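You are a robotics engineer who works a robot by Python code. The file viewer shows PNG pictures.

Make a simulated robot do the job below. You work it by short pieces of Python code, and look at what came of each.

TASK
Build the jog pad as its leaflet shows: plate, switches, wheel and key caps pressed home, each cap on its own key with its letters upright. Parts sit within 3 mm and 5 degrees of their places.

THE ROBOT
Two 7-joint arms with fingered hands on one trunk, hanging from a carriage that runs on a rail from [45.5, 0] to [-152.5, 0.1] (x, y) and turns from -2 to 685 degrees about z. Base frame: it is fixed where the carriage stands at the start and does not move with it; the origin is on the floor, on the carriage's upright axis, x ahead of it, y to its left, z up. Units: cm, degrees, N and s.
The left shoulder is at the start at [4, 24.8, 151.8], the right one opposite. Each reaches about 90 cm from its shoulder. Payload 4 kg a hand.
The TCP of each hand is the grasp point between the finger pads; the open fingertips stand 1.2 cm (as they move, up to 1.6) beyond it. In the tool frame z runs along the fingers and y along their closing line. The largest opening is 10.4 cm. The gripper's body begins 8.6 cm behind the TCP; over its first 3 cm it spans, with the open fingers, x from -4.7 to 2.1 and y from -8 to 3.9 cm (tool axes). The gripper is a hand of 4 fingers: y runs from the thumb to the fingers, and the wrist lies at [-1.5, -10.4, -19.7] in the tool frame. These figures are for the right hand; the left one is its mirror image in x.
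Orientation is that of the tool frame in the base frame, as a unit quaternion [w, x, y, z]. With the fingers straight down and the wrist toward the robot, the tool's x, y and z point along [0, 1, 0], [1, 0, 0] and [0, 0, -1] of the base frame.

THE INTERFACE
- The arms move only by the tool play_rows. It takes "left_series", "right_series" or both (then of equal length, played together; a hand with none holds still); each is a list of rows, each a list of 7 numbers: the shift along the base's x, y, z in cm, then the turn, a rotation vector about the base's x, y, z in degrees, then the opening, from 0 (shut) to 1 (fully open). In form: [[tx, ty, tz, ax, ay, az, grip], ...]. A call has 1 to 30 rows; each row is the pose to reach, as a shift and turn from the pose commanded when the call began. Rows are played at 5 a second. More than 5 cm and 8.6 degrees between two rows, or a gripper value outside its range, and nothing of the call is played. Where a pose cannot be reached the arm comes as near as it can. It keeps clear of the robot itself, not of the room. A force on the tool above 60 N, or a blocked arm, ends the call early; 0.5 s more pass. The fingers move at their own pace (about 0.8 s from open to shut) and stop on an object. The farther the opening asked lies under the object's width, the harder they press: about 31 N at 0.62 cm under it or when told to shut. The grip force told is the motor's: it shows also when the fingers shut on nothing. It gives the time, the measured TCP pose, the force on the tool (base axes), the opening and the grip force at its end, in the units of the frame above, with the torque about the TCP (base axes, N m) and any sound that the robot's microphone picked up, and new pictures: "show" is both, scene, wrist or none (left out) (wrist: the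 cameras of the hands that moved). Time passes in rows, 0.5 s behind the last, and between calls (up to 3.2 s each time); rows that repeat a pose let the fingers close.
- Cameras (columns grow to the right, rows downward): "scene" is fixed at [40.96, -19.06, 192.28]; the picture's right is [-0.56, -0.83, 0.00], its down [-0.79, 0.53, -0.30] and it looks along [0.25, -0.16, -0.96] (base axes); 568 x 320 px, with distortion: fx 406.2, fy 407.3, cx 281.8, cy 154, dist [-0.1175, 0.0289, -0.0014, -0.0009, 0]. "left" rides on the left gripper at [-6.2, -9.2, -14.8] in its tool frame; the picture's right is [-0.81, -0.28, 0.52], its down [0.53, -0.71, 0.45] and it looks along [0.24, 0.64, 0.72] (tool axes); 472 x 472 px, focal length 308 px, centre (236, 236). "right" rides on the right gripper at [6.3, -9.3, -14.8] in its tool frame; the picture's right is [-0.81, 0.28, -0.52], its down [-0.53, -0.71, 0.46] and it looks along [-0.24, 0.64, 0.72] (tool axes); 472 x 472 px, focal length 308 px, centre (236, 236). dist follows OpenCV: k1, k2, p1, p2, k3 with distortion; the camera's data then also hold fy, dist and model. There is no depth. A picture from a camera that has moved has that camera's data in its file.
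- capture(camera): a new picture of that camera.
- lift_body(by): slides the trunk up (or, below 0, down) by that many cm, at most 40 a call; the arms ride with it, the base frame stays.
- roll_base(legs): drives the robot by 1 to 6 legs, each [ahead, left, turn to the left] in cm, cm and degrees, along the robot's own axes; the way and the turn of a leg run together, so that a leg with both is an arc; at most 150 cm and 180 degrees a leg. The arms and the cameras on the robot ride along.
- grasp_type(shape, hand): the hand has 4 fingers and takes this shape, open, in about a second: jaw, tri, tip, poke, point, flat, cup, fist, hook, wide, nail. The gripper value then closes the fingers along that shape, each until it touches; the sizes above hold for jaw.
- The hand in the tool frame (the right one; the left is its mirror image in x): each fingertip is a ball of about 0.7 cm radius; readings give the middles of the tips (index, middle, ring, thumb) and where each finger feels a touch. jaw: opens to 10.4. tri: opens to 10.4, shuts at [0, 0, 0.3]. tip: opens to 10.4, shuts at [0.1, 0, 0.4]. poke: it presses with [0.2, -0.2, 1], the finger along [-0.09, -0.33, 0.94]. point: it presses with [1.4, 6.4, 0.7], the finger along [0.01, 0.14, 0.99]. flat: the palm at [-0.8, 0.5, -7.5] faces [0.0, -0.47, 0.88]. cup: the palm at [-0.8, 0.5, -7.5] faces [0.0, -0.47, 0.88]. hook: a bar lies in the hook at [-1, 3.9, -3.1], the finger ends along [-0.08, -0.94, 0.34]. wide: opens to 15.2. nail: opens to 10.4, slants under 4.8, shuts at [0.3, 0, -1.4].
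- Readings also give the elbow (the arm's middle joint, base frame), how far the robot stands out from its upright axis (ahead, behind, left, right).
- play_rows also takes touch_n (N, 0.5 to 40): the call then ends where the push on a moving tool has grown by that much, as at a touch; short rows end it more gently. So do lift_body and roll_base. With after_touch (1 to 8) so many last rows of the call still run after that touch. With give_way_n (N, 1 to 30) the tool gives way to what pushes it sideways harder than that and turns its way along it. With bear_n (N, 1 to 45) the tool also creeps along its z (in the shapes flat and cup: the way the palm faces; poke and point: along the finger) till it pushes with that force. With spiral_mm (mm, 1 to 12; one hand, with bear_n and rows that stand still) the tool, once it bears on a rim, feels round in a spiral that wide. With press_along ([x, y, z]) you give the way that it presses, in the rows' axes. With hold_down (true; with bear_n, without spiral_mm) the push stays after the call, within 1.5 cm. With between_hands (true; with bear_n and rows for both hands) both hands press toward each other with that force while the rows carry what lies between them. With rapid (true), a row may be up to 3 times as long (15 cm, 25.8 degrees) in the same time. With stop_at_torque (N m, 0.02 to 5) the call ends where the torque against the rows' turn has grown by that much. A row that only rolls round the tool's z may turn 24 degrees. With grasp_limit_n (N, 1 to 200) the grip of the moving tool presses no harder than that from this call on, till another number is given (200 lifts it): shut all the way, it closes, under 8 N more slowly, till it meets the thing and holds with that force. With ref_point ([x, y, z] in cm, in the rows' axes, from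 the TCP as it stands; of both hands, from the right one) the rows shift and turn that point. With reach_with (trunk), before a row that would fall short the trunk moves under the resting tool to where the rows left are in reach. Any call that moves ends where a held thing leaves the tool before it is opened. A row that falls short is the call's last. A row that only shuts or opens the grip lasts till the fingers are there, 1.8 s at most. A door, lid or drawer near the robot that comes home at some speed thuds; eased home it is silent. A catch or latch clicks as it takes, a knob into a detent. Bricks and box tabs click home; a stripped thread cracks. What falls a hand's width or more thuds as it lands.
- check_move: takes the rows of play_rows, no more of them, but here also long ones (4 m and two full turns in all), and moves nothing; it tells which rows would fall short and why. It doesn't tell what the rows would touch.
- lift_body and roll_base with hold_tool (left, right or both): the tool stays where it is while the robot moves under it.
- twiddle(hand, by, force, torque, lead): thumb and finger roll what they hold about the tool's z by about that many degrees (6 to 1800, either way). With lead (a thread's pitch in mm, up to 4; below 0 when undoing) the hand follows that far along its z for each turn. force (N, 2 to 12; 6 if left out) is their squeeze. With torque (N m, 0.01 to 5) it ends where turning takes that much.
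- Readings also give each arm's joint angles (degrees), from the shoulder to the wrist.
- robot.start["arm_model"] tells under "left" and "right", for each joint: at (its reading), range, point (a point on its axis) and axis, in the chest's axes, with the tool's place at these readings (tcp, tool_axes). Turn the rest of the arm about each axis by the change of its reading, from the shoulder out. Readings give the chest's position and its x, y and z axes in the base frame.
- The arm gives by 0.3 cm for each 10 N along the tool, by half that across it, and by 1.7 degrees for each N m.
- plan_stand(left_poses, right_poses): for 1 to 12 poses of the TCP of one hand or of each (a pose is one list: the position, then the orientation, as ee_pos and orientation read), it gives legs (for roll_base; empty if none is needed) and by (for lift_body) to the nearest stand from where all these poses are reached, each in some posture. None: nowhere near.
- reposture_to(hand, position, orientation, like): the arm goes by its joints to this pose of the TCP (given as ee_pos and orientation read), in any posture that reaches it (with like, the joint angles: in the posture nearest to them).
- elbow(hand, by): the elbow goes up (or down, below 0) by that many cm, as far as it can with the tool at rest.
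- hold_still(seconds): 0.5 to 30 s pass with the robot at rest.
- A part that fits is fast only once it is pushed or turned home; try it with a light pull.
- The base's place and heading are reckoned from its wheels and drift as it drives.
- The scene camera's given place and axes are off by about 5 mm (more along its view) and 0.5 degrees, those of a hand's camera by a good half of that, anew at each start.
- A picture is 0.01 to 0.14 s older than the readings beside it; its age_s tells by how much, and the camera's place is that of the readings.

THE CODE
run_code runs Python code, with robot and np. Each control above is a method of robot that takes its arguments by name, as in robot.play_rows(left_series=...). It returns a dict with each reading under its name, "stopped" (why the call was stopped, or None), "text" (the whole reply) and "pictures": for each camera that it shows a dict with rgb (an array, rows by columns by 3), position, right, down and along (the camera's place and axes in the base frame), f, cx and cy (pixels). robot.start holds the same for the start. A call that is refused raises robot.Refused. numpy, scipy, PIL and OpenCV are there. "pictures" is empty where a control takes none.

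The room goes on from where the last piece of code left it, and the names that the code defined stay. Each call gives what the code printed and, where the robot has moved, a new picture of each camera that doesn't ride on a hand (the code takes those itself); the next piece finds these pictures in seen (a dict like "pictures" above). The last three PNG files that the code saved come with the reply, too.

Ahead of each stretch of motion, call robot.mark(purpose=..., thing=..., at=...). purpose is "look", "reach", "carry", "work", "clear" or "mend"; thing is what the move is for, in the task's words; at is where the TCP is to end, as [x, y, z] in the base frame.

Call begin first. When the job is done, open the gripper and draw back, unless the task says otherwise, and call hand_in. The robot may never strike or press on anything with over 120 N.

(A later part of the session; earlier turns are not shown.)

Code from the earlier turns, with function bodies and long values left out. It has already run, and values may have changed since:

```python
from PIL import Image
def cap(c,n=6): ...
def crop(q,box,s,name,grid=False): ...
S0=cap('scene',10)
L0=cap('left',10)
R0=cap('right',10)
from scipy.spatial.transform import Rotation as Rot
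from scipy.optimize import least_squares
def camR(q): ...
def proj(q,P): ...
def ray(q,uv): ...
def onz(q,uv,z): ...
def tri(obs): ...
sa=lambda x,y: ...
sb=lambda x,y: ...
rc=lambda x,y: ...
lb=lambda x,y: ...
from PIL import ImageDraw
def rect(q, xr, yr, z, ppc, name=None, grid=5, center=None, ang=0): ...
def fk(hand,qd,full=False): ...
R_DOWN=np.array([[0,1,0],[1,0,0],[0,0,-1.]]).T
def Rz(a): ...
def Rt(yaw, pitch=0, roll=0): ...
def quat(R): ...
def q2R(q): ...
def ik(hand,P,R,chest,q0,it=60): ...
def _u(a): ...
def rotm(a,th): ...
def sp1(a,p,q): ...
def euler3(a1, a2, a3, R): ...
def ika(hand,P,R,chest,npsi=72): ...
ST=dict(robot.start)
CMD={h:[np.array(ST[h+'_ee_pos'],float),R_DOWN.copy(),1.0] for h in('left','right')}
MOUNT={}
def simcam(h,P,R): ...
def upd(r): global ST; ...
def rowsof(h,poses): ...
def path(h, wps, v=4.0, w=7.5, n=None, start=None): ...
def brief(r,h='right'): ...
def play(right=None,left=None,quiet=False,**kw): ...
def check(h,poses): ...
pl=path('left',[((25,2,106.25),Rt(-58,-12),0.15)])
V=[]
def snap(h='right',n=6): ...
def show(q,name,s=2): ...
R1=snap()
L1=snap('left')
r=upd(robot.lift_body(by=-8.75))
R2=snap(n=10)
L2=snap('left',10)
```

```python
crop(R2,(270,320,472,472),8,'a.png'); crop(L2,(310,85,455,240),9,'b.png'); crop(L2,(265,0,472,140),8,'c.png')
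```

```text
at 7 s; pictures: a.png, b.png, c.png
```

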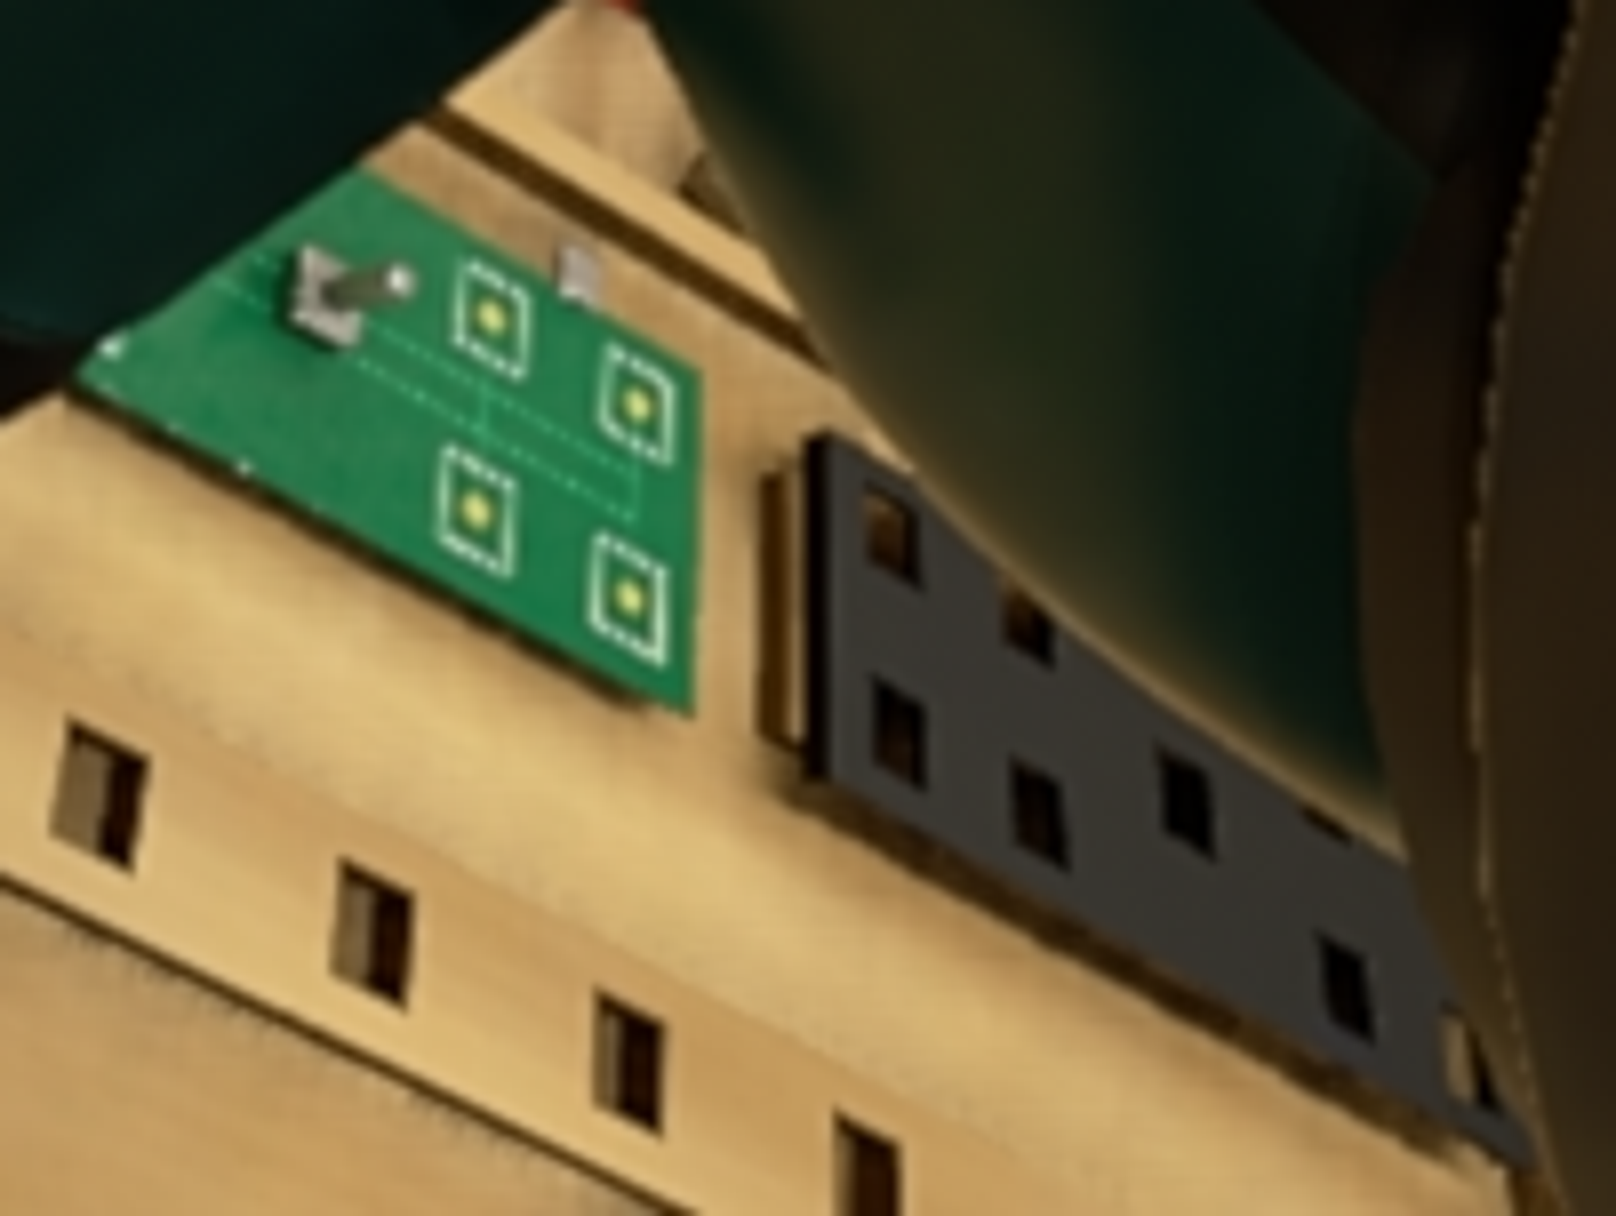

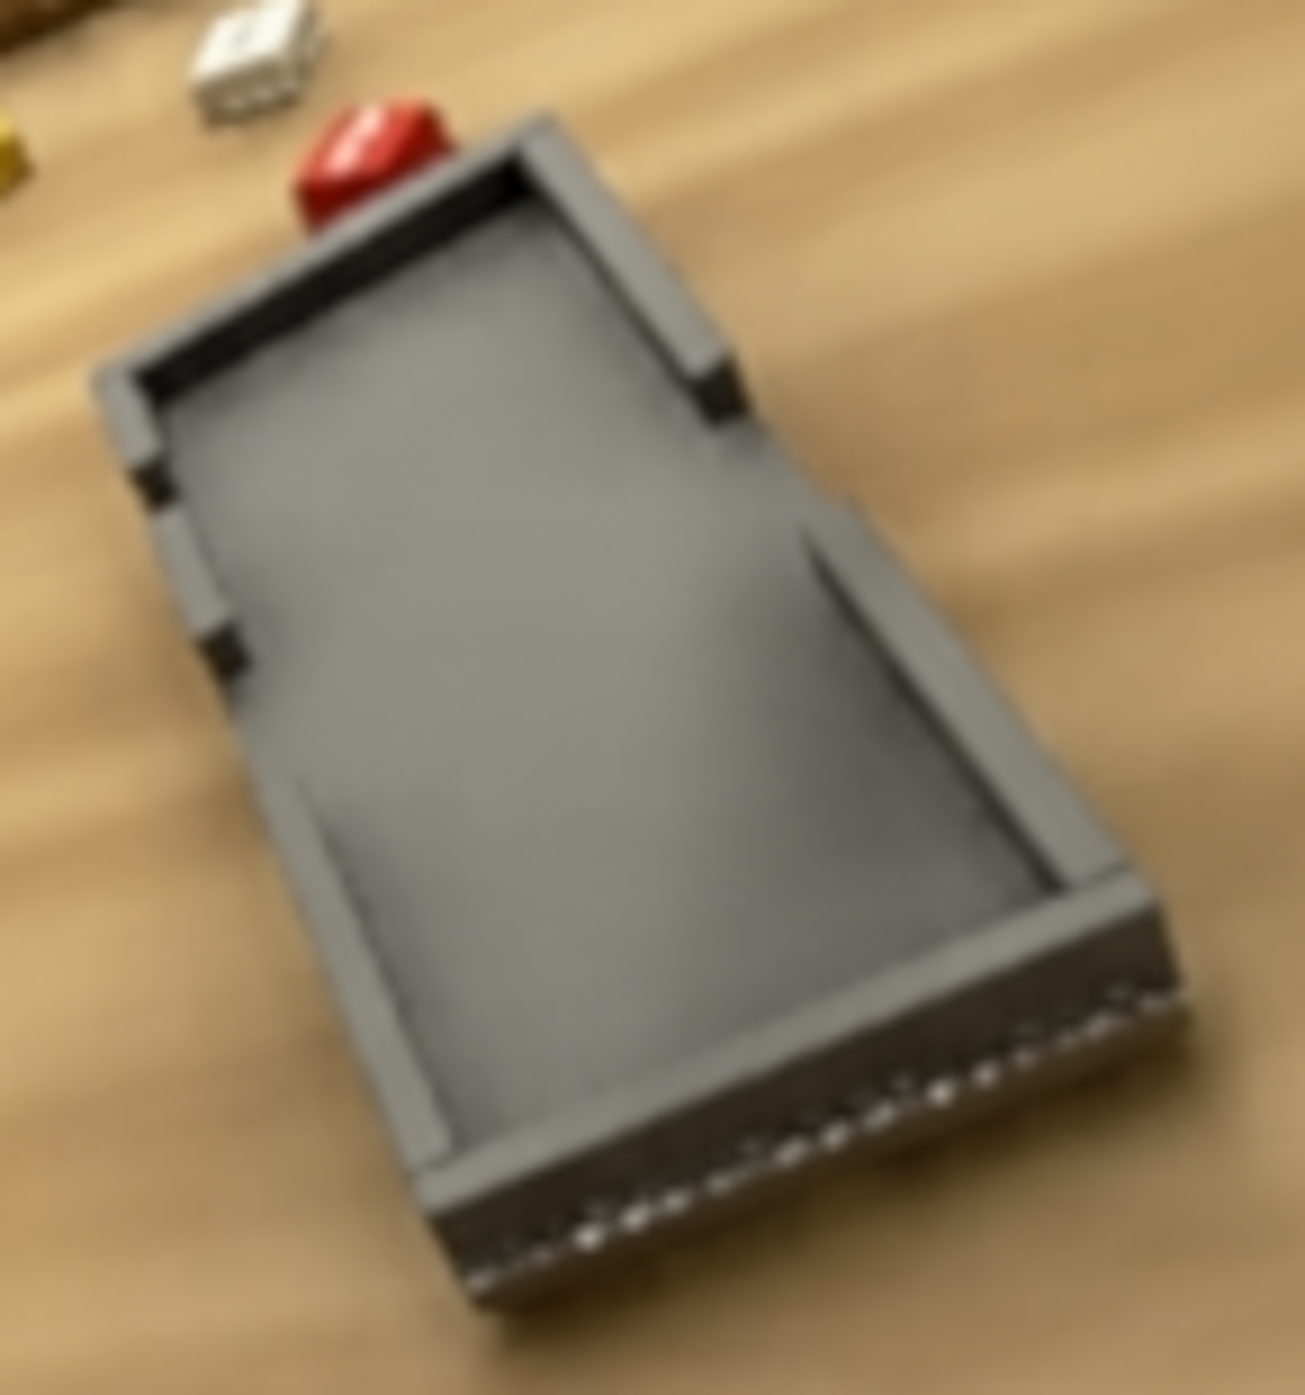

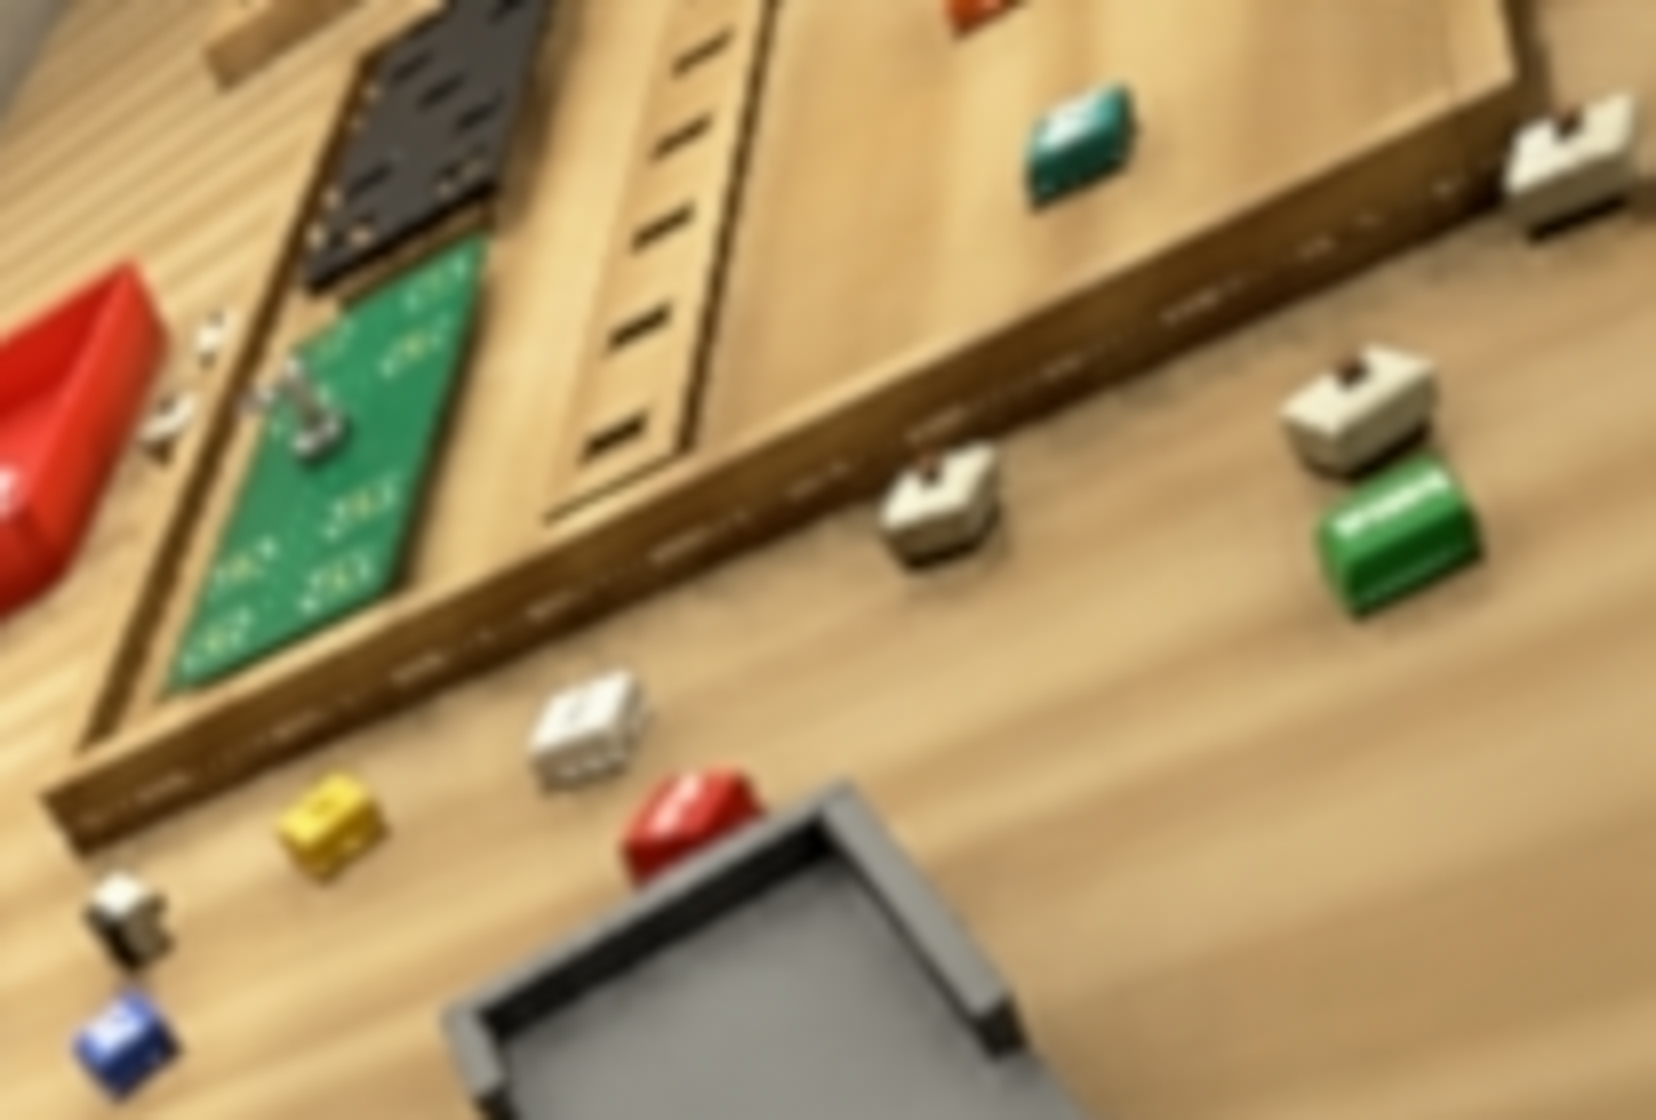

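```python
crop(R1,(210,295,440,472),7,'a.png'); crop(L1,(280,10,472,290),5,'b.png'); crop(R2,(0,240,240,472),6,'c.png')
```

```text
at 7 s; pictures: a.png, b.png, c.png
```

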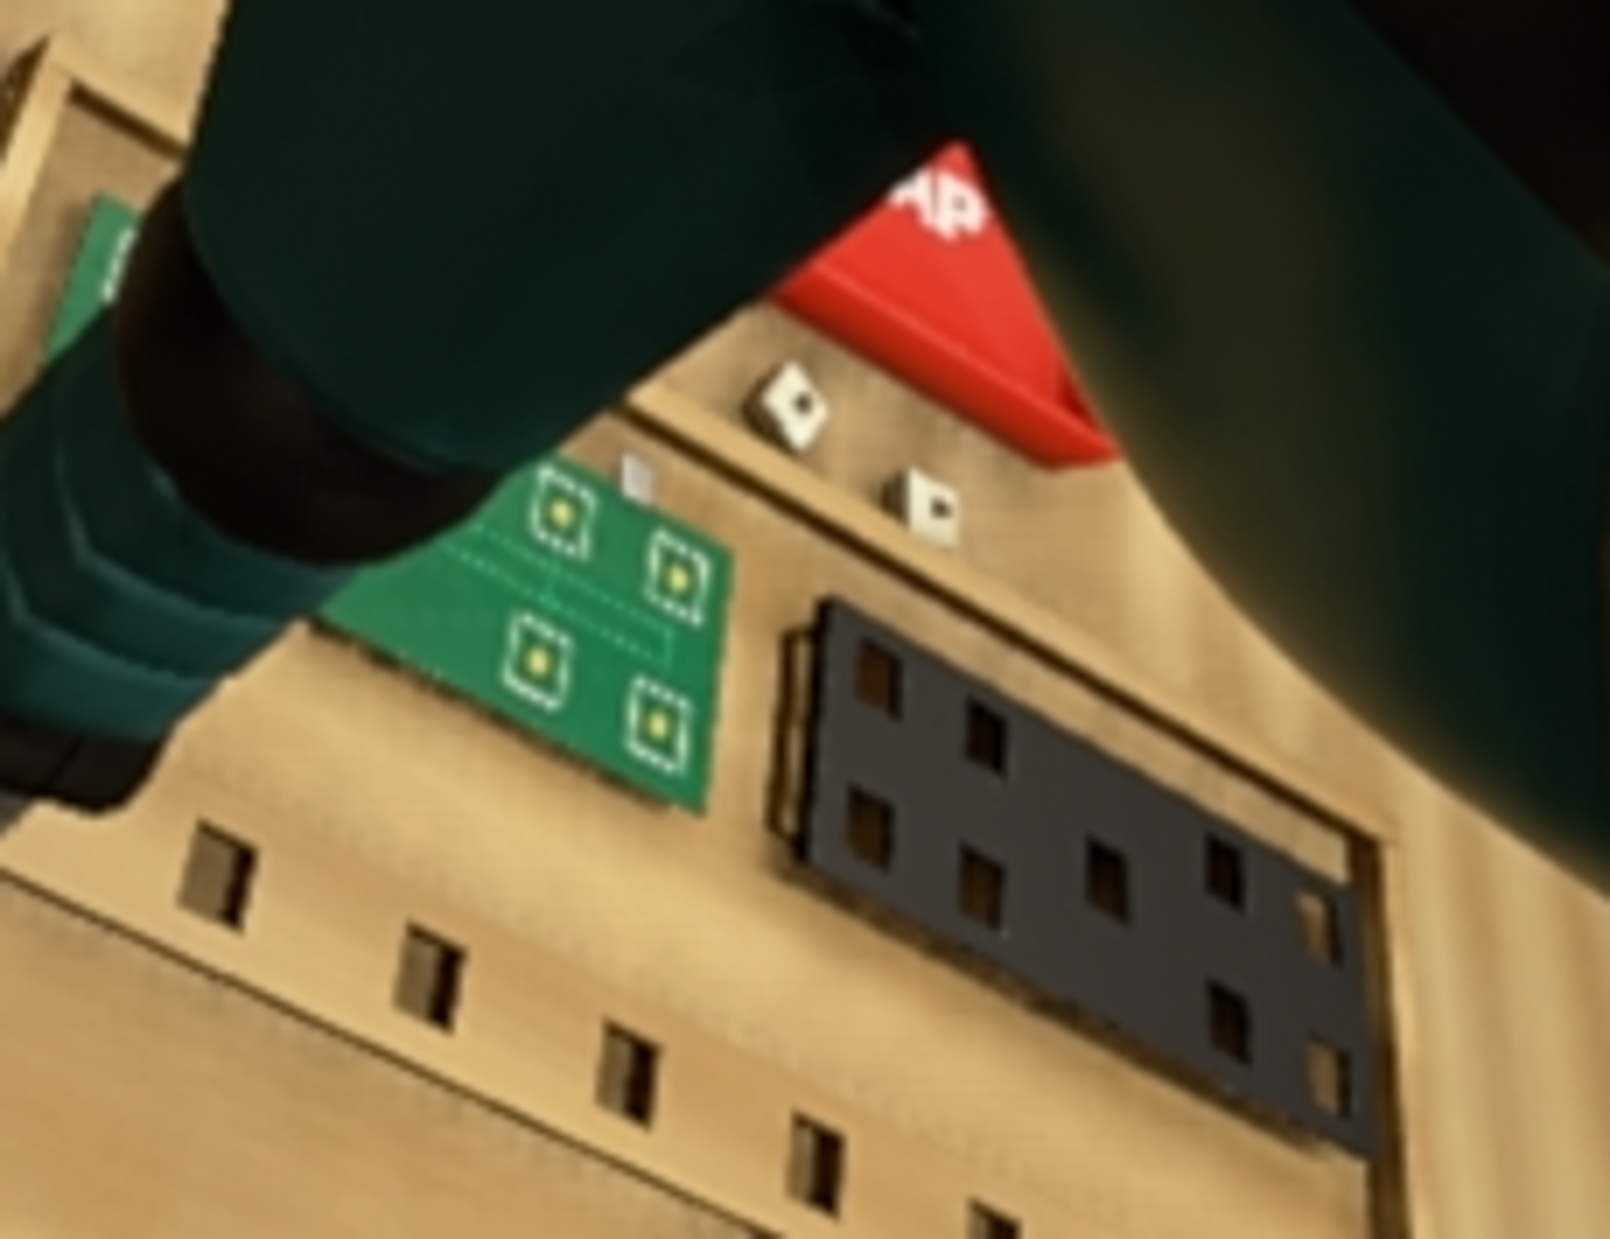

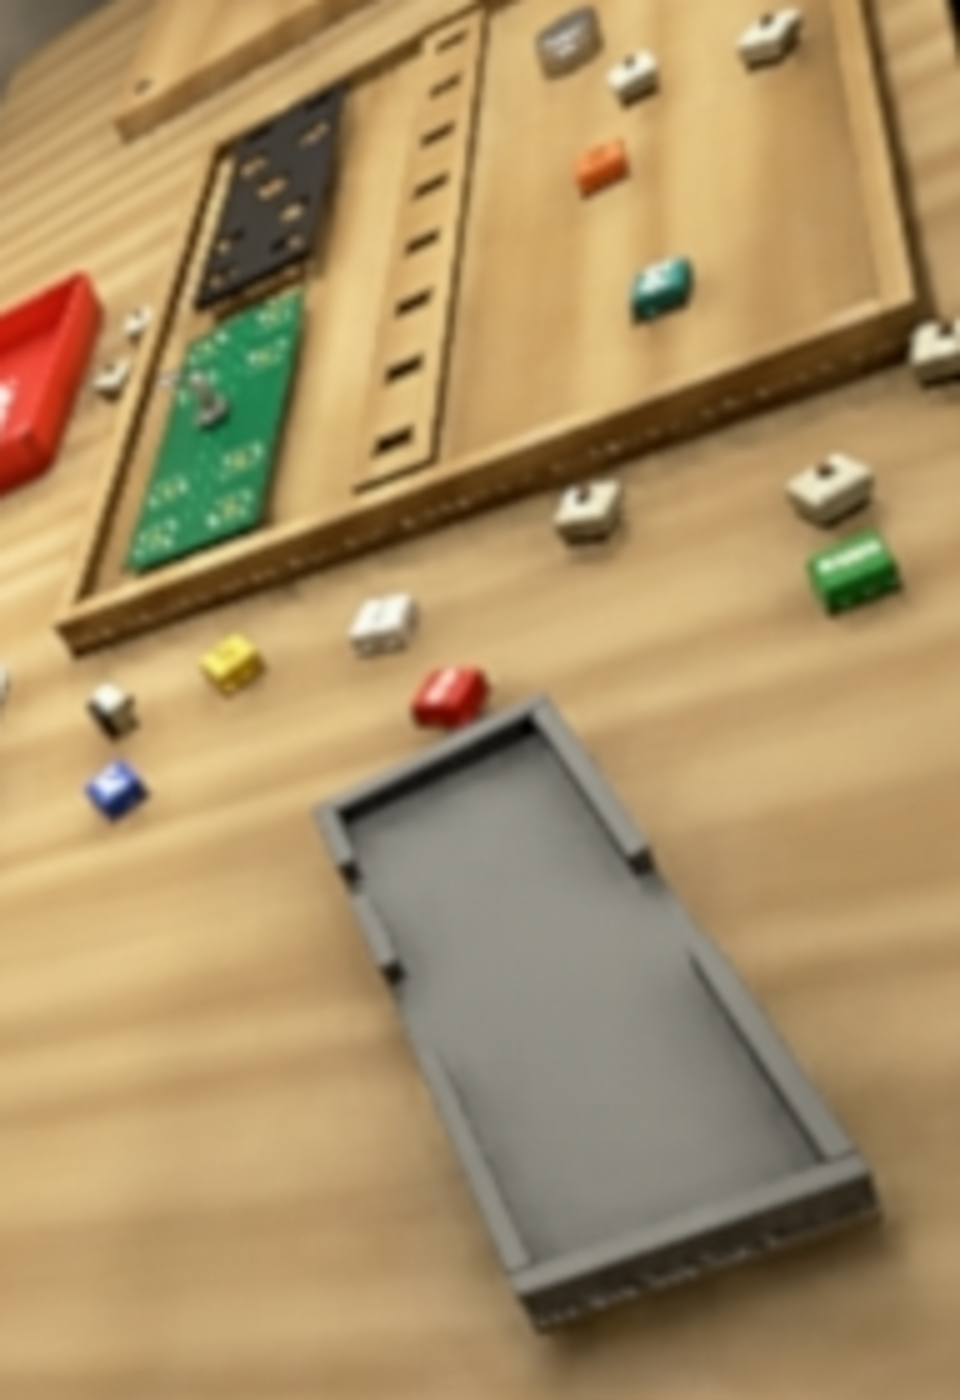

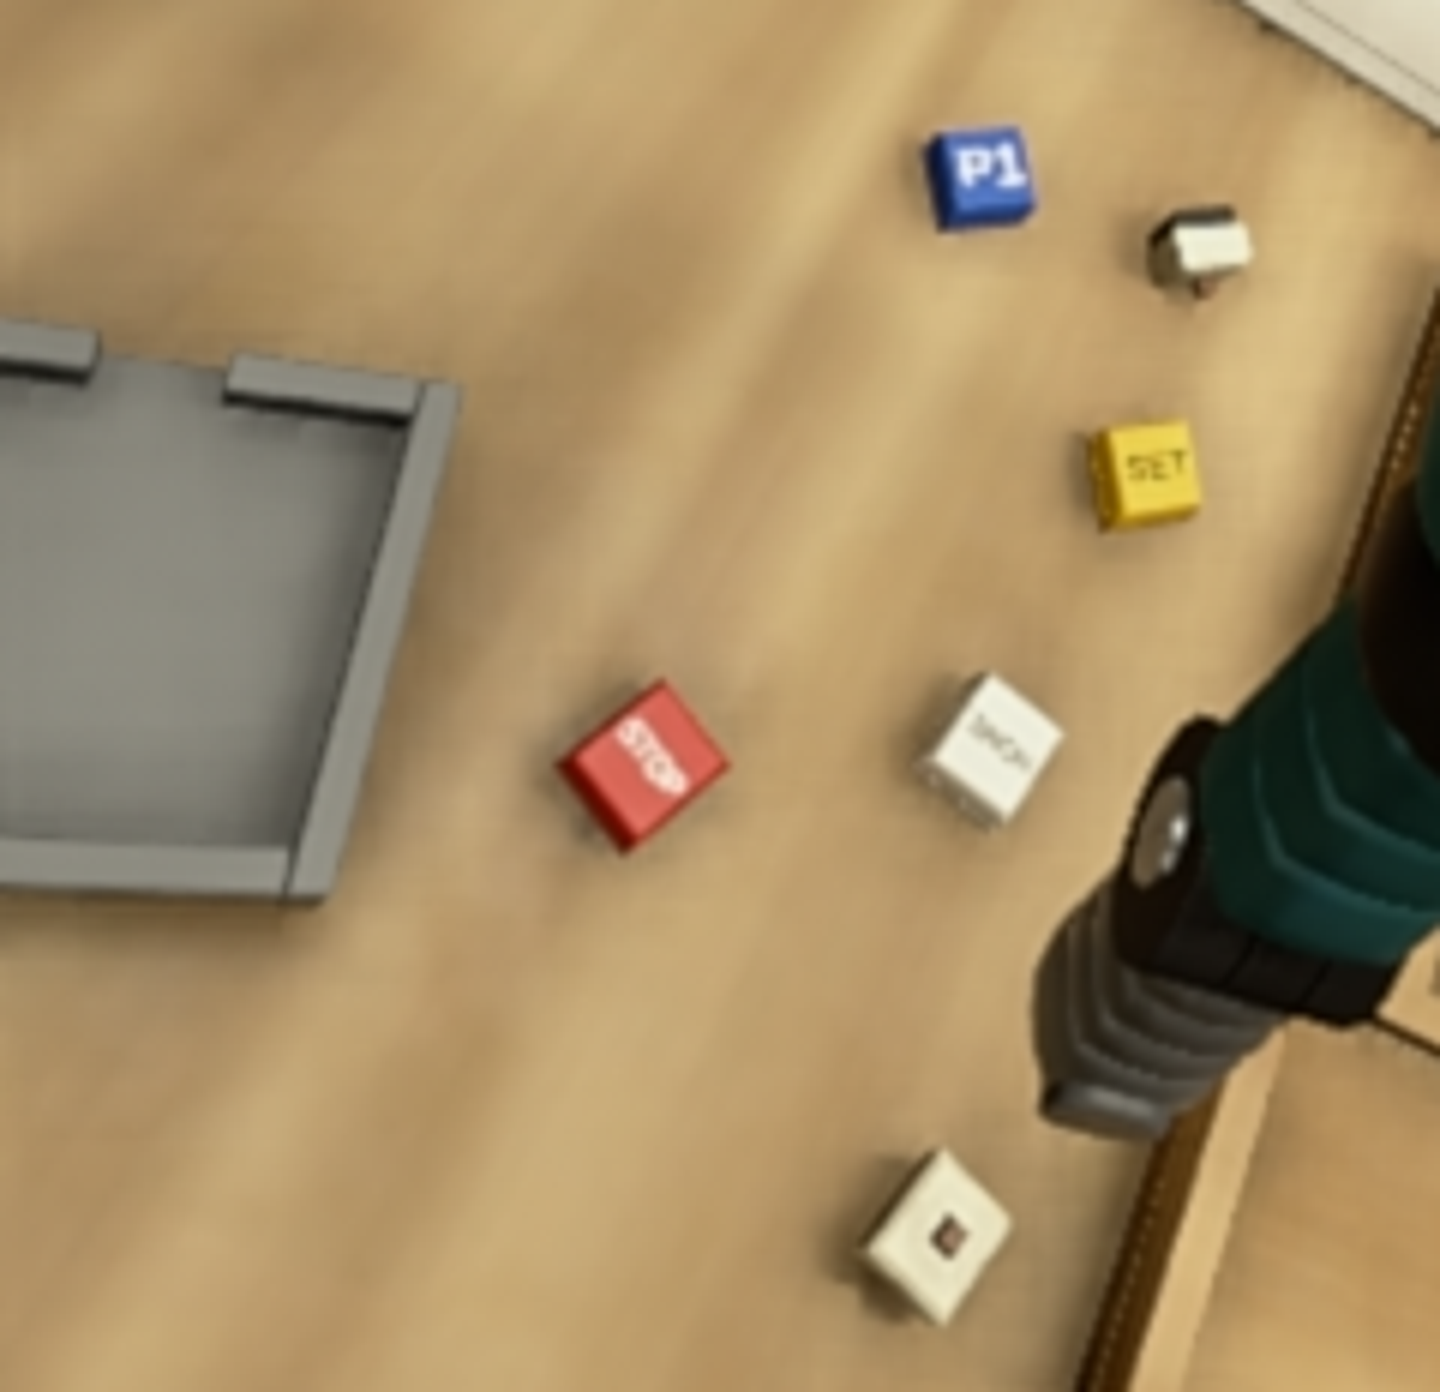

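```python
for q,h in((R0,'right'),(L0,'left')):
    q['ee']=np.array(robot.start[h+'_ee_pos']); q['eeR']=q2R(robot.start[h+'_orientation']); q['hand']=h; q['stand0']=True
S0['hand']='scene'
OBS=[]
def add(q,f,d,sig=0.5):
    for k,v in d.items(): OBS.append((q,k,np.array(f(*v)),sig))
add(R1,lambda x,y:(210+x/7,295+y/7),dict(B3=(563,515),B4=(677,578),F3=(537,662),F4=(658,723),pcb_br=(735,550),pcb_fr=(705,815),pcb_bl=(103,192),pl_bl=(830,597),pl_fl=(812,865),H2=(218,875),H3=(430,976),H4=(629,1072),H5=(817,1163),swG=(803,402),swH=(940,508),tray_bl=(52,35)))
add(R2,lambda x,y:(270+x/8,320+y/8),dict(B3=(491,318),B4=(637,405),F3=(476,511),F4=(629,597),pcb_br=(703,370),pcb_fr=(694,716),pl_bl=(831,432),pl_fl=(828,783),H2=(100,794),H3=(372,933),H4=(628,1062)))
add(S0,sb,dict(B1=(145,660),B2=(213,620),B3=(373,523),B4=(439,483),F1=(188,720),F2=(259,678),F3=(419,580),F4=(483,539),pcb_bl=(97,657),pcb_fl=(176,765),pcb_br=(452,440),pcb_fr=(535,543),H1=(282,843),H2=(385,777),H3=(486,713),H4=(585,650),H5=(681,590),H6=(775,530),H7=(868,473),H8=(959,416),pl_bl=(503,408),pl_fl=(582,510),swG=(426,347),swH=(521,304),tray_bl=(17,643)))
add(S0,sa,dict(blue=(438,260),yellow=(627,260),red=(617,528),green=(802,780),white=(701,396),sw1=(857,507),sw2=(891,708),sw3=(1071,705),c_bl=(75,985),c_fl=(240,1112),c_br=(430,535),c_fr=(597,650)))
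add(L1,lambda x,y:(280+x/5,10+y/5),dict(pcb_bl=(127,570),pcb_fr=(303,290),H1=(393,440),H2=(403,369),H3=(413,302),H4=(423,242),H5=(430,186),H6=(438,135),H7=(445,88),H8=(452,42),c_br=(315,807),c_fr=(543,693),c_fl=(866,1168),c_bl=(515,1295),tray_bl=(58,628),sw1=(588,490),sw2=(829,468),blue=(115,779),green=(852,555),red=(451,686)))
add(L2,lambda x,y:(310+x/9,85+y/9),dict(c_br=(90,375),c_fr=(545,110),c_fl=(1150,893),c_bl=(425,1218)))
add(L2,lambda x,y:(265+x/8,y/8),dict(H1=(615,436),H2=(638,326),H3=(663,227),H4=(683,136),H5=(701,52),pcb_bl=(165,693),pcb_fr=(490,230),tray_bl=(40,795),sw1=(930,466),sw2=(1352,368),sw3=(1570,117),green=(1392,498),blue=(122,1025),red=(685,800)))
add(R2,lambda x,y:(x/6,240+y/6),dict(c_br=(462,385),c_fr=(329,893),sw1=(953,1238),blue=(992,168),yellow=(1157,465),red=(652,757),white=(1001,745)))
add(R1,lambda x,y:(x/3,y/3),dict(c_br=(201,979),c_fr=(143,1188),sw1=(398,1326),blue=(431,873),yellow=(498,1002),red=(278,1131),white=(427,1121)),0.7)
add(R0,rc,dict(blue=(920,318),yellow=(1008,458),red=(816,488),green=(714,686),sw1=(960,668),sw2=(827,744),c_bl=(143,62),c_fl=(86,215),c_br=(730,318),c_fr=(721,470)),0.7)
add(L0,lambda x,y:(x/2,y/2),dict(c_bl=(684,472),c_fl=(764,520),c_br=(857,280),blue=(854,191)),0.8)
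for q in V+[R0,L0]: print(q['hand'],q['eeR'].T@(np.array(q['position'])-q['ee']), Rot.from_matrix((camR(q)@q['eeR'])@MOUNT[q['hand']][1].T).as_rotvec(degrees=True))
for q,k,uv,s in OBS:
    if k[0]=='H' and q in(R1,R2) if False else (k[0]=='H' and (q is R1 or q is R2)): print(k,onz(q,uv,88))
```

```text
right [  6.22  -9.26 -14.8 ] [ 0.06 -0.01 -0.05]
left [ -6.34  -9.08 -14.74] [ 0.06 -0.12  0.06]
right [  6.4   -9.25 -14.81] [ 0.05 -0.06  0.03]
left [ -6.46  -9.24 -14.77] [ 0.05 -0.08  0.08]
right [  6.34  -9.23 -14.97] [0. 0. 0.]
left [ -6.12  -9.27 -14.8 ] [0. 0. 0.]
H2 [ 71.67 -53.28  88.  ]
H3 [ 71.68 -58.33  88.  ]
H4 [ 71.68 -63.36  88.  ]
H5 [ 71.67 -68.39  88.  ]
H2 [ 71.65 -53.1   88.  ]
H3 [ 71.62 -58.1   88.  ]
H4 [ 71.62 -63.14  88.  ]
at 7 s; pictures: none, as the robot has not moved
```

```python
NOM={'right':np.array([6.3,-9.26,-14.81]),'left':np.array([-6.25,-9.22,-14.8])}
HE={'right':np.zeros(6),'left':np.zeros(6)}
def handpose(q):
    h=q['hand']; Rc=camR(q).T@MOUNT[h][1]
    R=Rot.from_matrix([Rc,q['eeR']]).mean().as_matrix()
    return (q['ee']+np.array(q['position'])-R@NOM[h])/2,R
def camfrom(h,P,R,he=None):
    he=HE[h] if he is None else he
    A=MOUNT[h][1]@Rot.from_rotvec(he[3:],degrees=True).as_matrix().T@R.T
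    return dict(position=P+R@(NOM[h]+he[:3]),right=A[0],down=A[1],along=A[2],f=307.5,cx=236.,cy=236.)
def cal(q,he=None,dv=None):
    if 'hp' not in q: q['hp']=handpose(q)
    P,R=q['hp']
    if dv is None: dv=q.get('dv')
    if dv is not None: P=P+dv[:3]; R=Rot.from_rotvec(dv[3:],degrees=True).as_matrix()@R
    c=camfrom(q['hand'],P,R,he); c['f32']=q['f32']; c['rgb']=q['rgb']; c['P']=P; c['R']=R; return c
def scal(d):
    c=dict(S0); A=camR(S0)@Rot.from_rotvec(d[3:],degrees=True).as_matrix().T
    c.update(position=np.array(S0['position'])+d[:3],right=A[0],down=A[1],along=A[2]); return c
PT={}
def ba(extra=None,verbose=True):
    global SC
    views=[]; 
    for q,*_ in OBS:
        if q['hand']!='scene' and not any(q is v for v in views): views.append(q)
    names=sorted({k for _,k,_,_ in OBS}); 
    x0=[HE['right'],HE['left'],np.zeros(6),np.zeros(6)]+[np.zeros(6) for v in views]
    for k in names:
        if k not in PT:
            q,_,uv,_=[o for o in OBS if o[1]==k][0]; PT[k]=onz(q,uv,88.2)
        x0.append(PT[k])
    x0=np.concatenate(x0); nv=len(views); off=24+6*nv
    groups=[]
    for q in views+[S0]:
        o=[x for x in OBS if x[0] is q]; groups.append((np.array([names.index(x[1]) for x in o]),np.array([x[2] for x in o]),np.array([x[3] for x in o])))
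    def f(x,det=False):
        he={'right':x[:6],'left':x[6:12]}; P=x[off:].reshape(-1,3); res=[]
        for i,(idx,uv,sg) in enumerate(groups):
            if i<nv:
                q=views[i]; dv=x[24+6*i:30+6*i]+(x[18:24] if q.get('stand0') else 0); c=cal(q,he[q['hand']],dv)
                if det: q['dv']=dv
            else: c=scal(x[12:18])
            e=(proj(c,P[idx])-uv)/sg[:,None]; res.append(e.ravel())
            if det and verbose: print(i,(views+[S0])[i]['hand'],'rms %.2f'%np.sqrt((e**2).mean()),[(names[j],ee.round(1).tolist()) for j,ee in zip(idx,e) if np.abs(ee).max()>2], x[24+6*i:30+6*i] if i<nv else '')
        res+= [x[:12]/np.tile([.25]*3+[.3]*3,2), x[12:18]/[.5,.5,1,.5,.5,.5], x[18:24]/[.25,.15,.03,.03,.03,.12], x[24:off]/np.tile([.05]*3+[.06]*3,nv),(P[:,2]-88.2)/5]
        if extra: res.append(np.array(extra(dict(zip(names,P)),he),float))
        return np.concatenate(res)
    s=least_squares(f,x0,loss='soft_l1',f_scale=2.); f(s.x,True); x=s.x
    sd=np.sqrt(np.diag(np.linalg.inv(s.jac.T@s.jac)))
    HE['right']=x[:6].copy();HE['left']=x[6:12].copy(); SC=scal(x[12:18])
    print('HE R',x[:6],'+-',sd[:6]);print('HE L',x[6:12],'+-',sd[6:12]);print('scene',x[12:18],'stand0',x[18:24])
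    for k,p,e in zip(names,x[off:].reshape(-1,3),sd[off:].reshape(-1,3)):
        PT[k]=p.copy()
        if verbose: print('%8s'%k,p,e)
def ex1(P,he):
    r=[]
    for grp in(['B1','B2','B3','B4','F1','F2','F3','F4','pcb_bl','pcb_br','pcb_fl','pcb_fr'],['H%d'%i for i in range(1,9)],['c_bl','c_br','c_fl','c_fr'],['sw1','sw2','sw3','swG','swH'],['blue','red','green','yellow','white'],['pl_bl','pl_fl']):
        z=np.array([P[k][2] for k in grp]); r+=list((z-z.mean())/0.03)
    return r
ba(ex1)
```

```text
0 right rms 0.35 [] [-0.01  0.03 -0.04  0.03  0.01  0.01]
1 right rms 0.28 [] [ 0.02 -0.03  0.03 -0.04 -0.    0.  ]
2 left rms 0.63 [] [ 0.01 -0.01 -0.   -0.01 -0.01  0.  ]
3 left rms 0.44 [] [-0.02 -0.   -0.01  0.03  0.01 -0.01]
4 right rms 0.55 [] [ 0.   -0.    0.    0.01 -0.   -0.01]
5 left rms 0.87 [] [ 0.    0.02  0.02 -0.   -0.01  0.01]
6 scene rms 0.36 [] 
HE R [-0.23  0.17 -0.01  0.07 -0.   -0.02] +- [0.19 0.17 0.19 0.16 0.16 0.15]
HE L [0.13 0.05 0.02 0.11 0.22 0.06] +- [0.16 0.14 0.19 0.14 0.16 0.16]
scene [ 0.    0.02  0.33  0.36 -0.24 -0.18] stand0 [ 0.1   0.13  0.01  0.   -0.   -0.01]
      B1 [ 81.45 -48.34  88.1 ] [0.24 0.29 0.24]
      B2 [ 81.38 -51.63  88.1 ] [0.24 0.3  0.24]
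      B3 [ 81.31 -59.63  88.1 ] [0.21 0.3  0.24]
      B4 [ 81.31 -63.    88.1 ] [0.22 0.32 0.24]
      F1 [ 78.31 -48.27  88.1 ] [0.23 0.29 0.24]
      F2 [ 78.22 -51.7   88.1 ] [0.24 0.3  0.24]
      F3 [ 78.14 -59.63  88.1 ] [0.21 0.3  0.24]
      F4 [ 78.18 -62.99  88.1 ] [0.21 0.32 0.24]
      H1 [ 71.84 -48.37  88.13] [0.18 0.28 0.24]
      H2 [ 71.81 -53.33  88.13] [0.19 0.27 0.24]
      H3 [ 71.79 -58.34  88.12] [0.2  0.3  0.24]
      H4 [ 71.79 -63.35  88.12] [0.21 0.32 0.24]
      H5 [ 71.79 -68.36  88.13] [0.22 0.35 0.24]
      H6 [ 71.79 -73.29  88.12] [0.25 0.39 0.24]
      H7 [ 71.76 -78.22  88.12] [0.26 0.41 0.24]
      H8 [ 71.71 -83.23  88.12] [0.27 0.44 0.24]
    blue [ 81.02 -34.31  87.3 ] [0.16 0.2  0.22]
    c_bl [ 66.25 -10.71  88.13] [0.13 0.15 0.22]
    c_br [ 72.67 -28.69  88.17] [0.14 0.18 0.22]
    c_fl [ 59.72 -13.17  88.16] [0.14 0.16 0.22]
    c_fr [ 66.13 -31.07  88.16] [0.15 0.19 0.22]
   green [ 58.7  -34.36  87.31] [0.17 0.22 0.22]
  pcb_bl [ 82.52 -46.8   88.11] [0.19 0.25 0.24]
  pcb_br [ 82.6  -64.57  88.1 ] [0.23 0.33 0.24]
  pcb_fl [ 76.96 -46.77  88.1 ] [0.23 0.28 0.24]
  pcb_fr [ 76.94 -64.55  88.1 ] [0.22 0.33 0.24]
   pl_bl [ 82.46 -66.99  88.71] [0.25 0.37 0.3 ]
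   pl_fl [ 76.79 -66.94  88.71] [0.23 0.37 0.3 ]
     red [ 69.35 -34.07  87.29] [0.15 0.2  0.22]
     sw1 [ 65.33 -41.18  87.76] [0.17 0.22 0.22]
     sw2 [ 58.98 -38.08  87.74] [0.17 0.23 0.22]
     sw3 [ 55.78 -43.08  87.75] [0.19 0.26 0.22]
     swG [ 87.07 -66.47  87.75] [0.24 0.33 0.22]
     swH [ 86.47 -71.16  87.75] [0.25 0.36 0.22]
 tray_bl [ 85.15 -44.44  88.15] [0.19 0.25 0.25]
   white [ 71.78 -39.04  87.3 ] [0.16 0.22 0.22]
  yellow [ 77.37 -39.67  87.3 ] [0.17 0.22 0.22]
at 7 s; pictures: none, as the robot has not moved
```

```python
robot.mark(purpose='reach',thing='circuit board',at=[79.75,-55.67,88.0])
r=upd(robot.grasp_type(shape='tri',hand='right')); print(r['right_fingertips'],r['right_width'])
CMD['right'][0]=np.array([72.05,-36.38,104.17]); CMD['right'][1]=Rz(-0.1)@R_DOWN
pr=path('right',[((79.0,-53,97),Rt(0),0.7),((79.75,-55.67,92.5),Rt(0),0.64)])
c=robot.check_move(right_series=rowsof('right',pr)); print(c['text'])
if 'every row' in c['text']:
    r=play(pr); print(r['right_fingertips'],r['right_joint angles'])
    R3=snap(n=8); show(R3,'a.png',3); print(R3['position'])
```

```text
[[0.82, 5.78, 0.32], [-0.88, 5.87, 0.38], [-2.5, -0.64, -5.13], [0.05, -5.93, 0.26]] 10.24
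every row is in reach
right fingertips at the last pose, as now bent (base frame): [[85.5, -54.9, 92.2], [85.6, -56.6, 92.1], [79.0, -58.2, 97.6], [73.8, -55.7, 92.3]]
t=9.9 stop=None pos=[79.78, -55.82, 92.54] dP=[ 0.03 -0.15  0.04] dR=[0.16 0.   0.16] F=[0.8, 0.7, -0.4] M=[-0.02, 0.02, 0.01] w=6.66 gf=0.0 chest=[43.77, -0.22, 143.14]
  extra {"right joints allow a turn about the tool's z of": [160.0, 0.0]}
[[0.84, 4.01, 0.43], [-0.88, 3.94, 0.35], [-2.53, -0.71, -5.61], [0.06, -4.08, 0.27]] [29.6, 91.3, -84.9, 96.4, -23.8, -5.5, 113.9]
[ 70.66 -49.47 107.36]
at 10 s; pictures: scene, a.png
```

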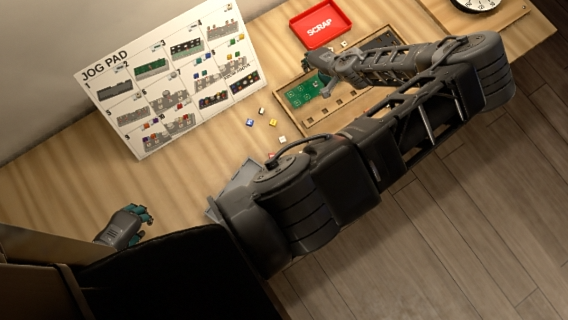

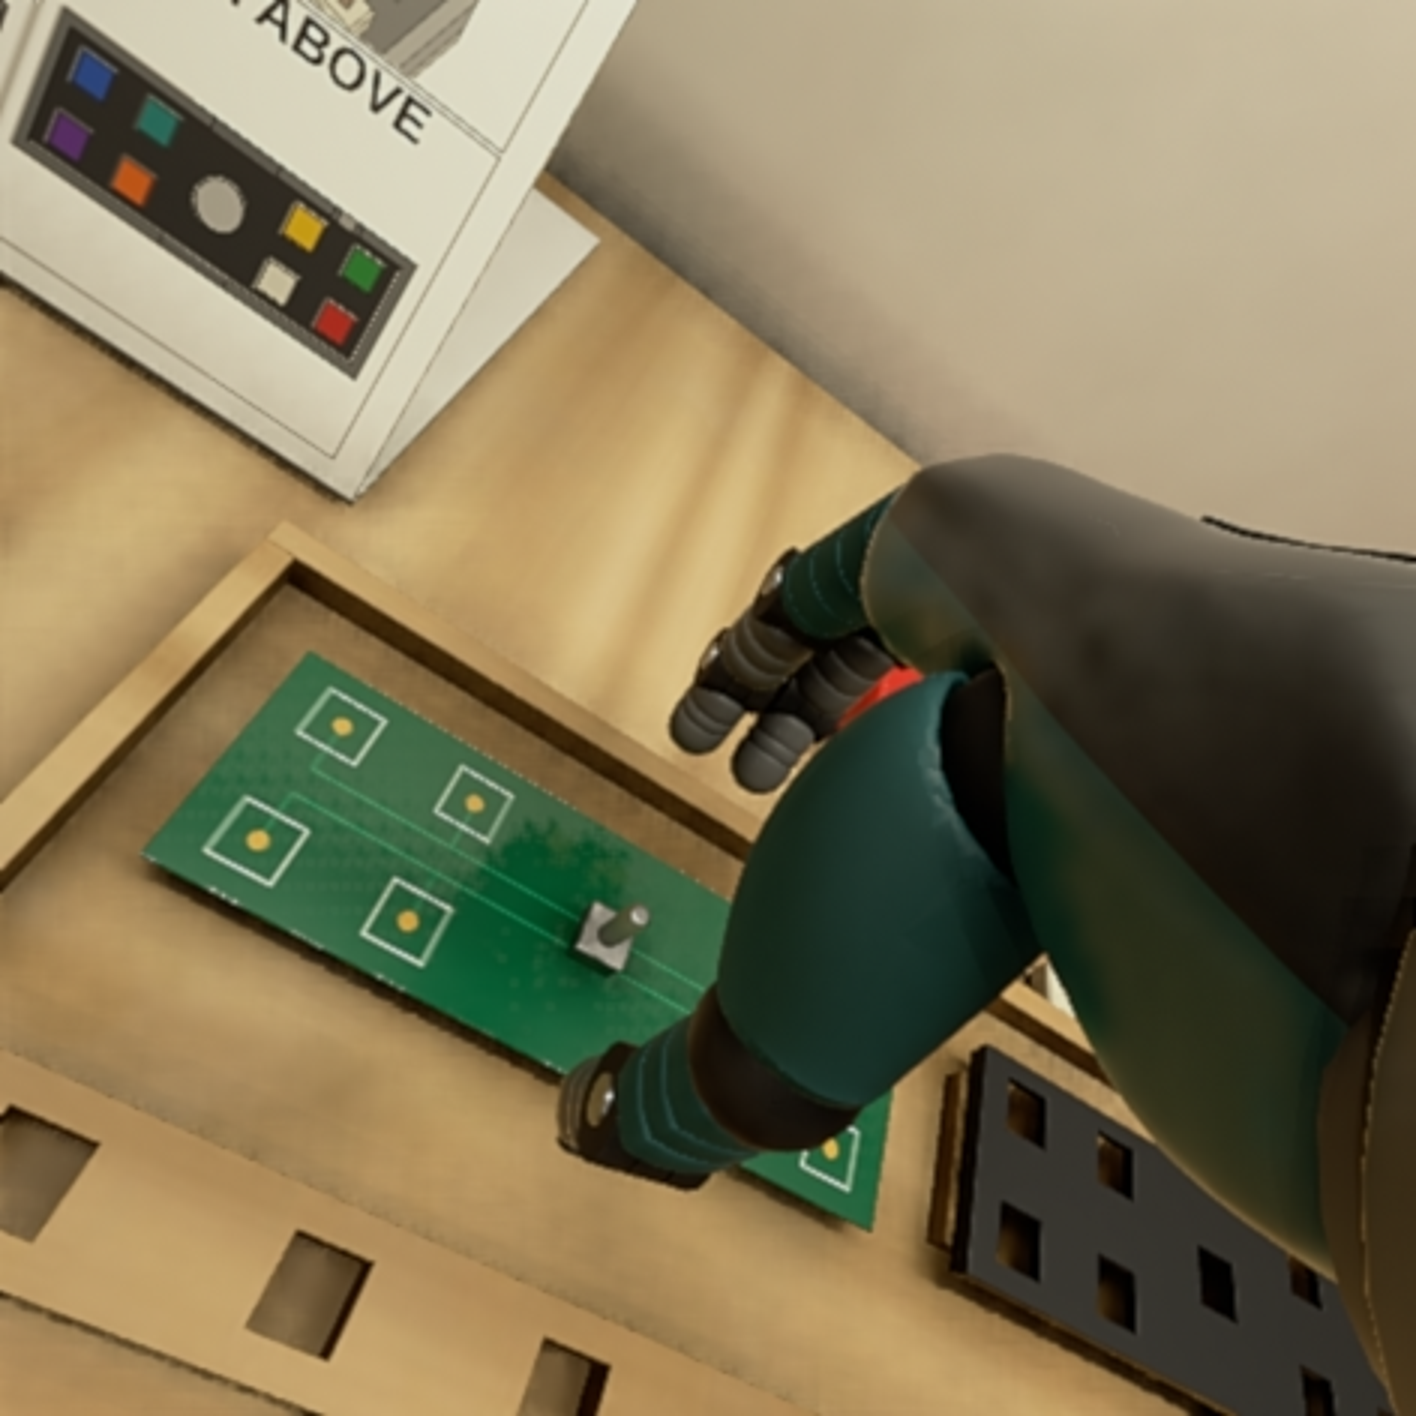

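```python
def blob(q,uv,r=5,fn=None):
    a=q['f32']; u,v=int(round(uv[0])),int(round(uv[1])); w=a[v-r:v+r+1,u-r:u+r+1]
    s=w[...,0]-w[...,2] if fn is None else fn(w)
    s=s-np.percentile(s,30); s=np.clip(s-0.25*s.max(),0,None); yy,xx=np.mgrid[-r:r+1,-r:r+1]
    return np.array([u+.5+(s*xx).sum()/s.sum(),v+.5+(s*yy).sum()/s.sum()])
d={k:blob(R3,(x/3-.5,y/3-.5)) for k,(x,y) in dict(B1=(342,726),B2=(475,803),F1=(258,840),F2=(408,921),F4=(830,1149)).items()}; print(d)
add(R3,lambda x,y:(x,y),d,0.2)
add(R3,lambda x,y:(x/3,y/3),dict(pcb_bl=(309,651),pcb_fl=(142,853),pcb_fr=(871,1231),pl_bl=(986,1046),pl_fl=(967,1272),H2=(310,1295),tray_bl=(285,520)),0.5)
ba(ex1)
def overlay(c,box,s,name,pts=(),circ=(),lines=(),gain=1):
    im=Image.fromarray((c['f32']*gain).clip(0,255).astype(np.uint8)).crop(box); im=im.resize((int(im.width*s),int(im.height*s)),Image.BICUBIC); d=ImageDraw.Draw(im)
    T=lambda P:(proj(c,P)-np.array(box[:2]))*s
    for P in pts:
        u,v=T(P)[0]; d.line([u-5,v,u+5,v],fill=(255,0,255)); d.line([u,v-5,u,v+5],fill=(255,0,255))
    for P,r in circ:
        ax=_u(np.array(P)-c['position']); e1=_u(np.cross(ax,[1,.2,.1])); e2=np.cross(ax,e1); th=np.linspace(0,2*np.pi,50)
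        d.line([tuple(x) for x in T(np.array(P)+r*(np.outer(np.cos(th),e1)+np.outer(np.sin(th),e2)))],fill=(0,255,255))
    for Ls in lines: d.line([tuple(x) for x in T(Ls)],fill=(255,0,255))
    im.save(name); return im
c=cal(R3); tips=[c['P']+c['R']@np.array(t) for t in ST['right_fingertips']]
overlay(c,(170,190,300,400),7,'a.png',circ=[(t,0.7) for t in tips],gain=1.5)
```

```text
{'B1': array([114.18, 242.16]), 'B2': array([158.27, 267.85]), 'F1': array([ 86.08, 280.15]), 'F2': array([136.02, 307.09]), 'F4': array([276.85, 382.81])}
0 right rms 0.37 [] [-0.01  0.03 -0.03  0.04  0.01  0.01]
1 right rms 0.35 [] [ 0.03 -0.04  0.04 -0.04 -0.01  0.02]
2 left rms 0.65 [] [ 0.01 -0.01  0.   -0.01 -0.01  0.  ]
3 left rms 0.43 [] [-0.02 -0.   -0.02  0.03  0.01 -0.01]
4 right rms 0.57 [] [ 0.   -0.    0.    0.01 -0.   -0.01]
5 left rms 0.87 [] [ 0.    0.02  0.02 -0.   -0.02  0.01]
6 right rms 0.31 [] [-0.02  0.   -0.01 -0.01  0.   -0.01]
7 scene rms 0.44 [] 
HE R [-0.21  0.17  0.03 -0.01 -0.08 -0.09] +- [0.17 0.16 0.19 0.13 0.12 0.12]
HE L [ 0.11  0.04 -0.01  0.09  0.25 -0.01] +- [0.16 0.14 0.19 0.14 0.15 0.14]
scene [-0.    0.05  0.32  0.32 -0.26 -0.1 ] stand0 [ 0.1   0.1   0.01  0.   -0.   -0.02]
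      B1 [ 81.38 -48.33  88.14] [0.16 0.17 0.21]
      B2 [ 81.39 -51.69  88.14] [0.16 0.18 0.21]
      B3 [ 81.4  -59.64  88.14] [0.18 0.21 0.21]
      B4 [ 81.4  -63.01  88.14] [0.19 0.22 0.21]
      F1 [ 78.24 -48.32  88.14] [0.15 0.17 0.21]
      F2 [ 78.24 -51.69  88.14] [0.16 0.18 0.21]
      F3 [ 78.23 -59.63  88.14] [0.18 0.21 0.21]
      F4 [ 78.26 -63.01  88.14] [0.18 0.21 0.21]
      H1 [ 71.91 -48.37  88.17] [0.16 0.21 0.21]
      H2 [ 71.87 -53.33  88.17] [0.16 0.18 0.2 ]
      H3 [ 71.88 -58.34  88.17] [0.17 0.21 0.21]
      H4 [ 71.88 -63.35  88.16] [0.18 0.22 0.21]
      H5 [ 71.89 -68.37  88.17] [0.19 0.23 0.21]
      H6 [ 71.89 -73.31  88.17] [0.21 0.28 0.21]
      H7 [ 71.86 -78.24  88.17] [0.22 0.3  0.21]
      H8 [ 71.83 -83.26  88.17] [0.23 0.31 0.21]
    blue [ 81.07 -34.3   87.33] [0.14 0.17 0.2 ]
    c_bl [ 66.27 -10.73  88.15] [0.13 0.14 0.2 ]
    c_br [ 72.71 -28.71  88.18] [0.13 0.16 0.2 ]
    c_fl [ 59.73 -13.2   88.18] [0.13 0.15 0.2 ]
    c_fr [ 66.17 -31.1   88.18] [0.14 0.17 0.2 ]
   green [ 58.74 -34.38  87.34] [0.15 0.19 0.2 ]
  pcb_bl [ 82.59 -46.78  88.15] [0.16 0.17 0.2 ]
  pcb_br [ 82.7  -64.58  88.14] [0.19 0.22 0.21]
  pcb_fl [ 76.99 -46.78  88.14] [0.15 0.17 0.21]
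  pcb_fr [ 77.02 -64.55  88.14] [0.18 0.22 0.21]
   pl_bl [ 82.55 -66.95  88.77] [0.21 0.28 0.27]
   pl_fl [ 76.95 -66.95  88.76] [0.19 0.28 0.27]
     red [ 69.4  -34.08  87.32] [0.14 0.17 0.2 ]
     sw1 [ 65.39 -41.19  87.79] [0.15 0.18 0.2 ]
     sw2 [ 59.02 -38.1   87.78] [0.15 0.19 0.2 ]
     sw3 [ 55.84 -43.11  87.78] [0.16 0.22 0.2 ]
     swG [ 87.18 -66.48  87.78] [0.21 0.24 0.2 ]
     swH [ 86.59 -71.17  87.78] [0.21 0.25 0.2 ]
 tray_bl [ 85.28 -44.48  88.2 ] [0.16 0.17 0.2 ]
   white [ 71.84 -39.05  87.33] [0.15 0.18 0.2 ]
  yellow [ 77.43 -39.67  87.33] [0.15 0.18 0.2 ]
at 10 s; pictures: a.png
```

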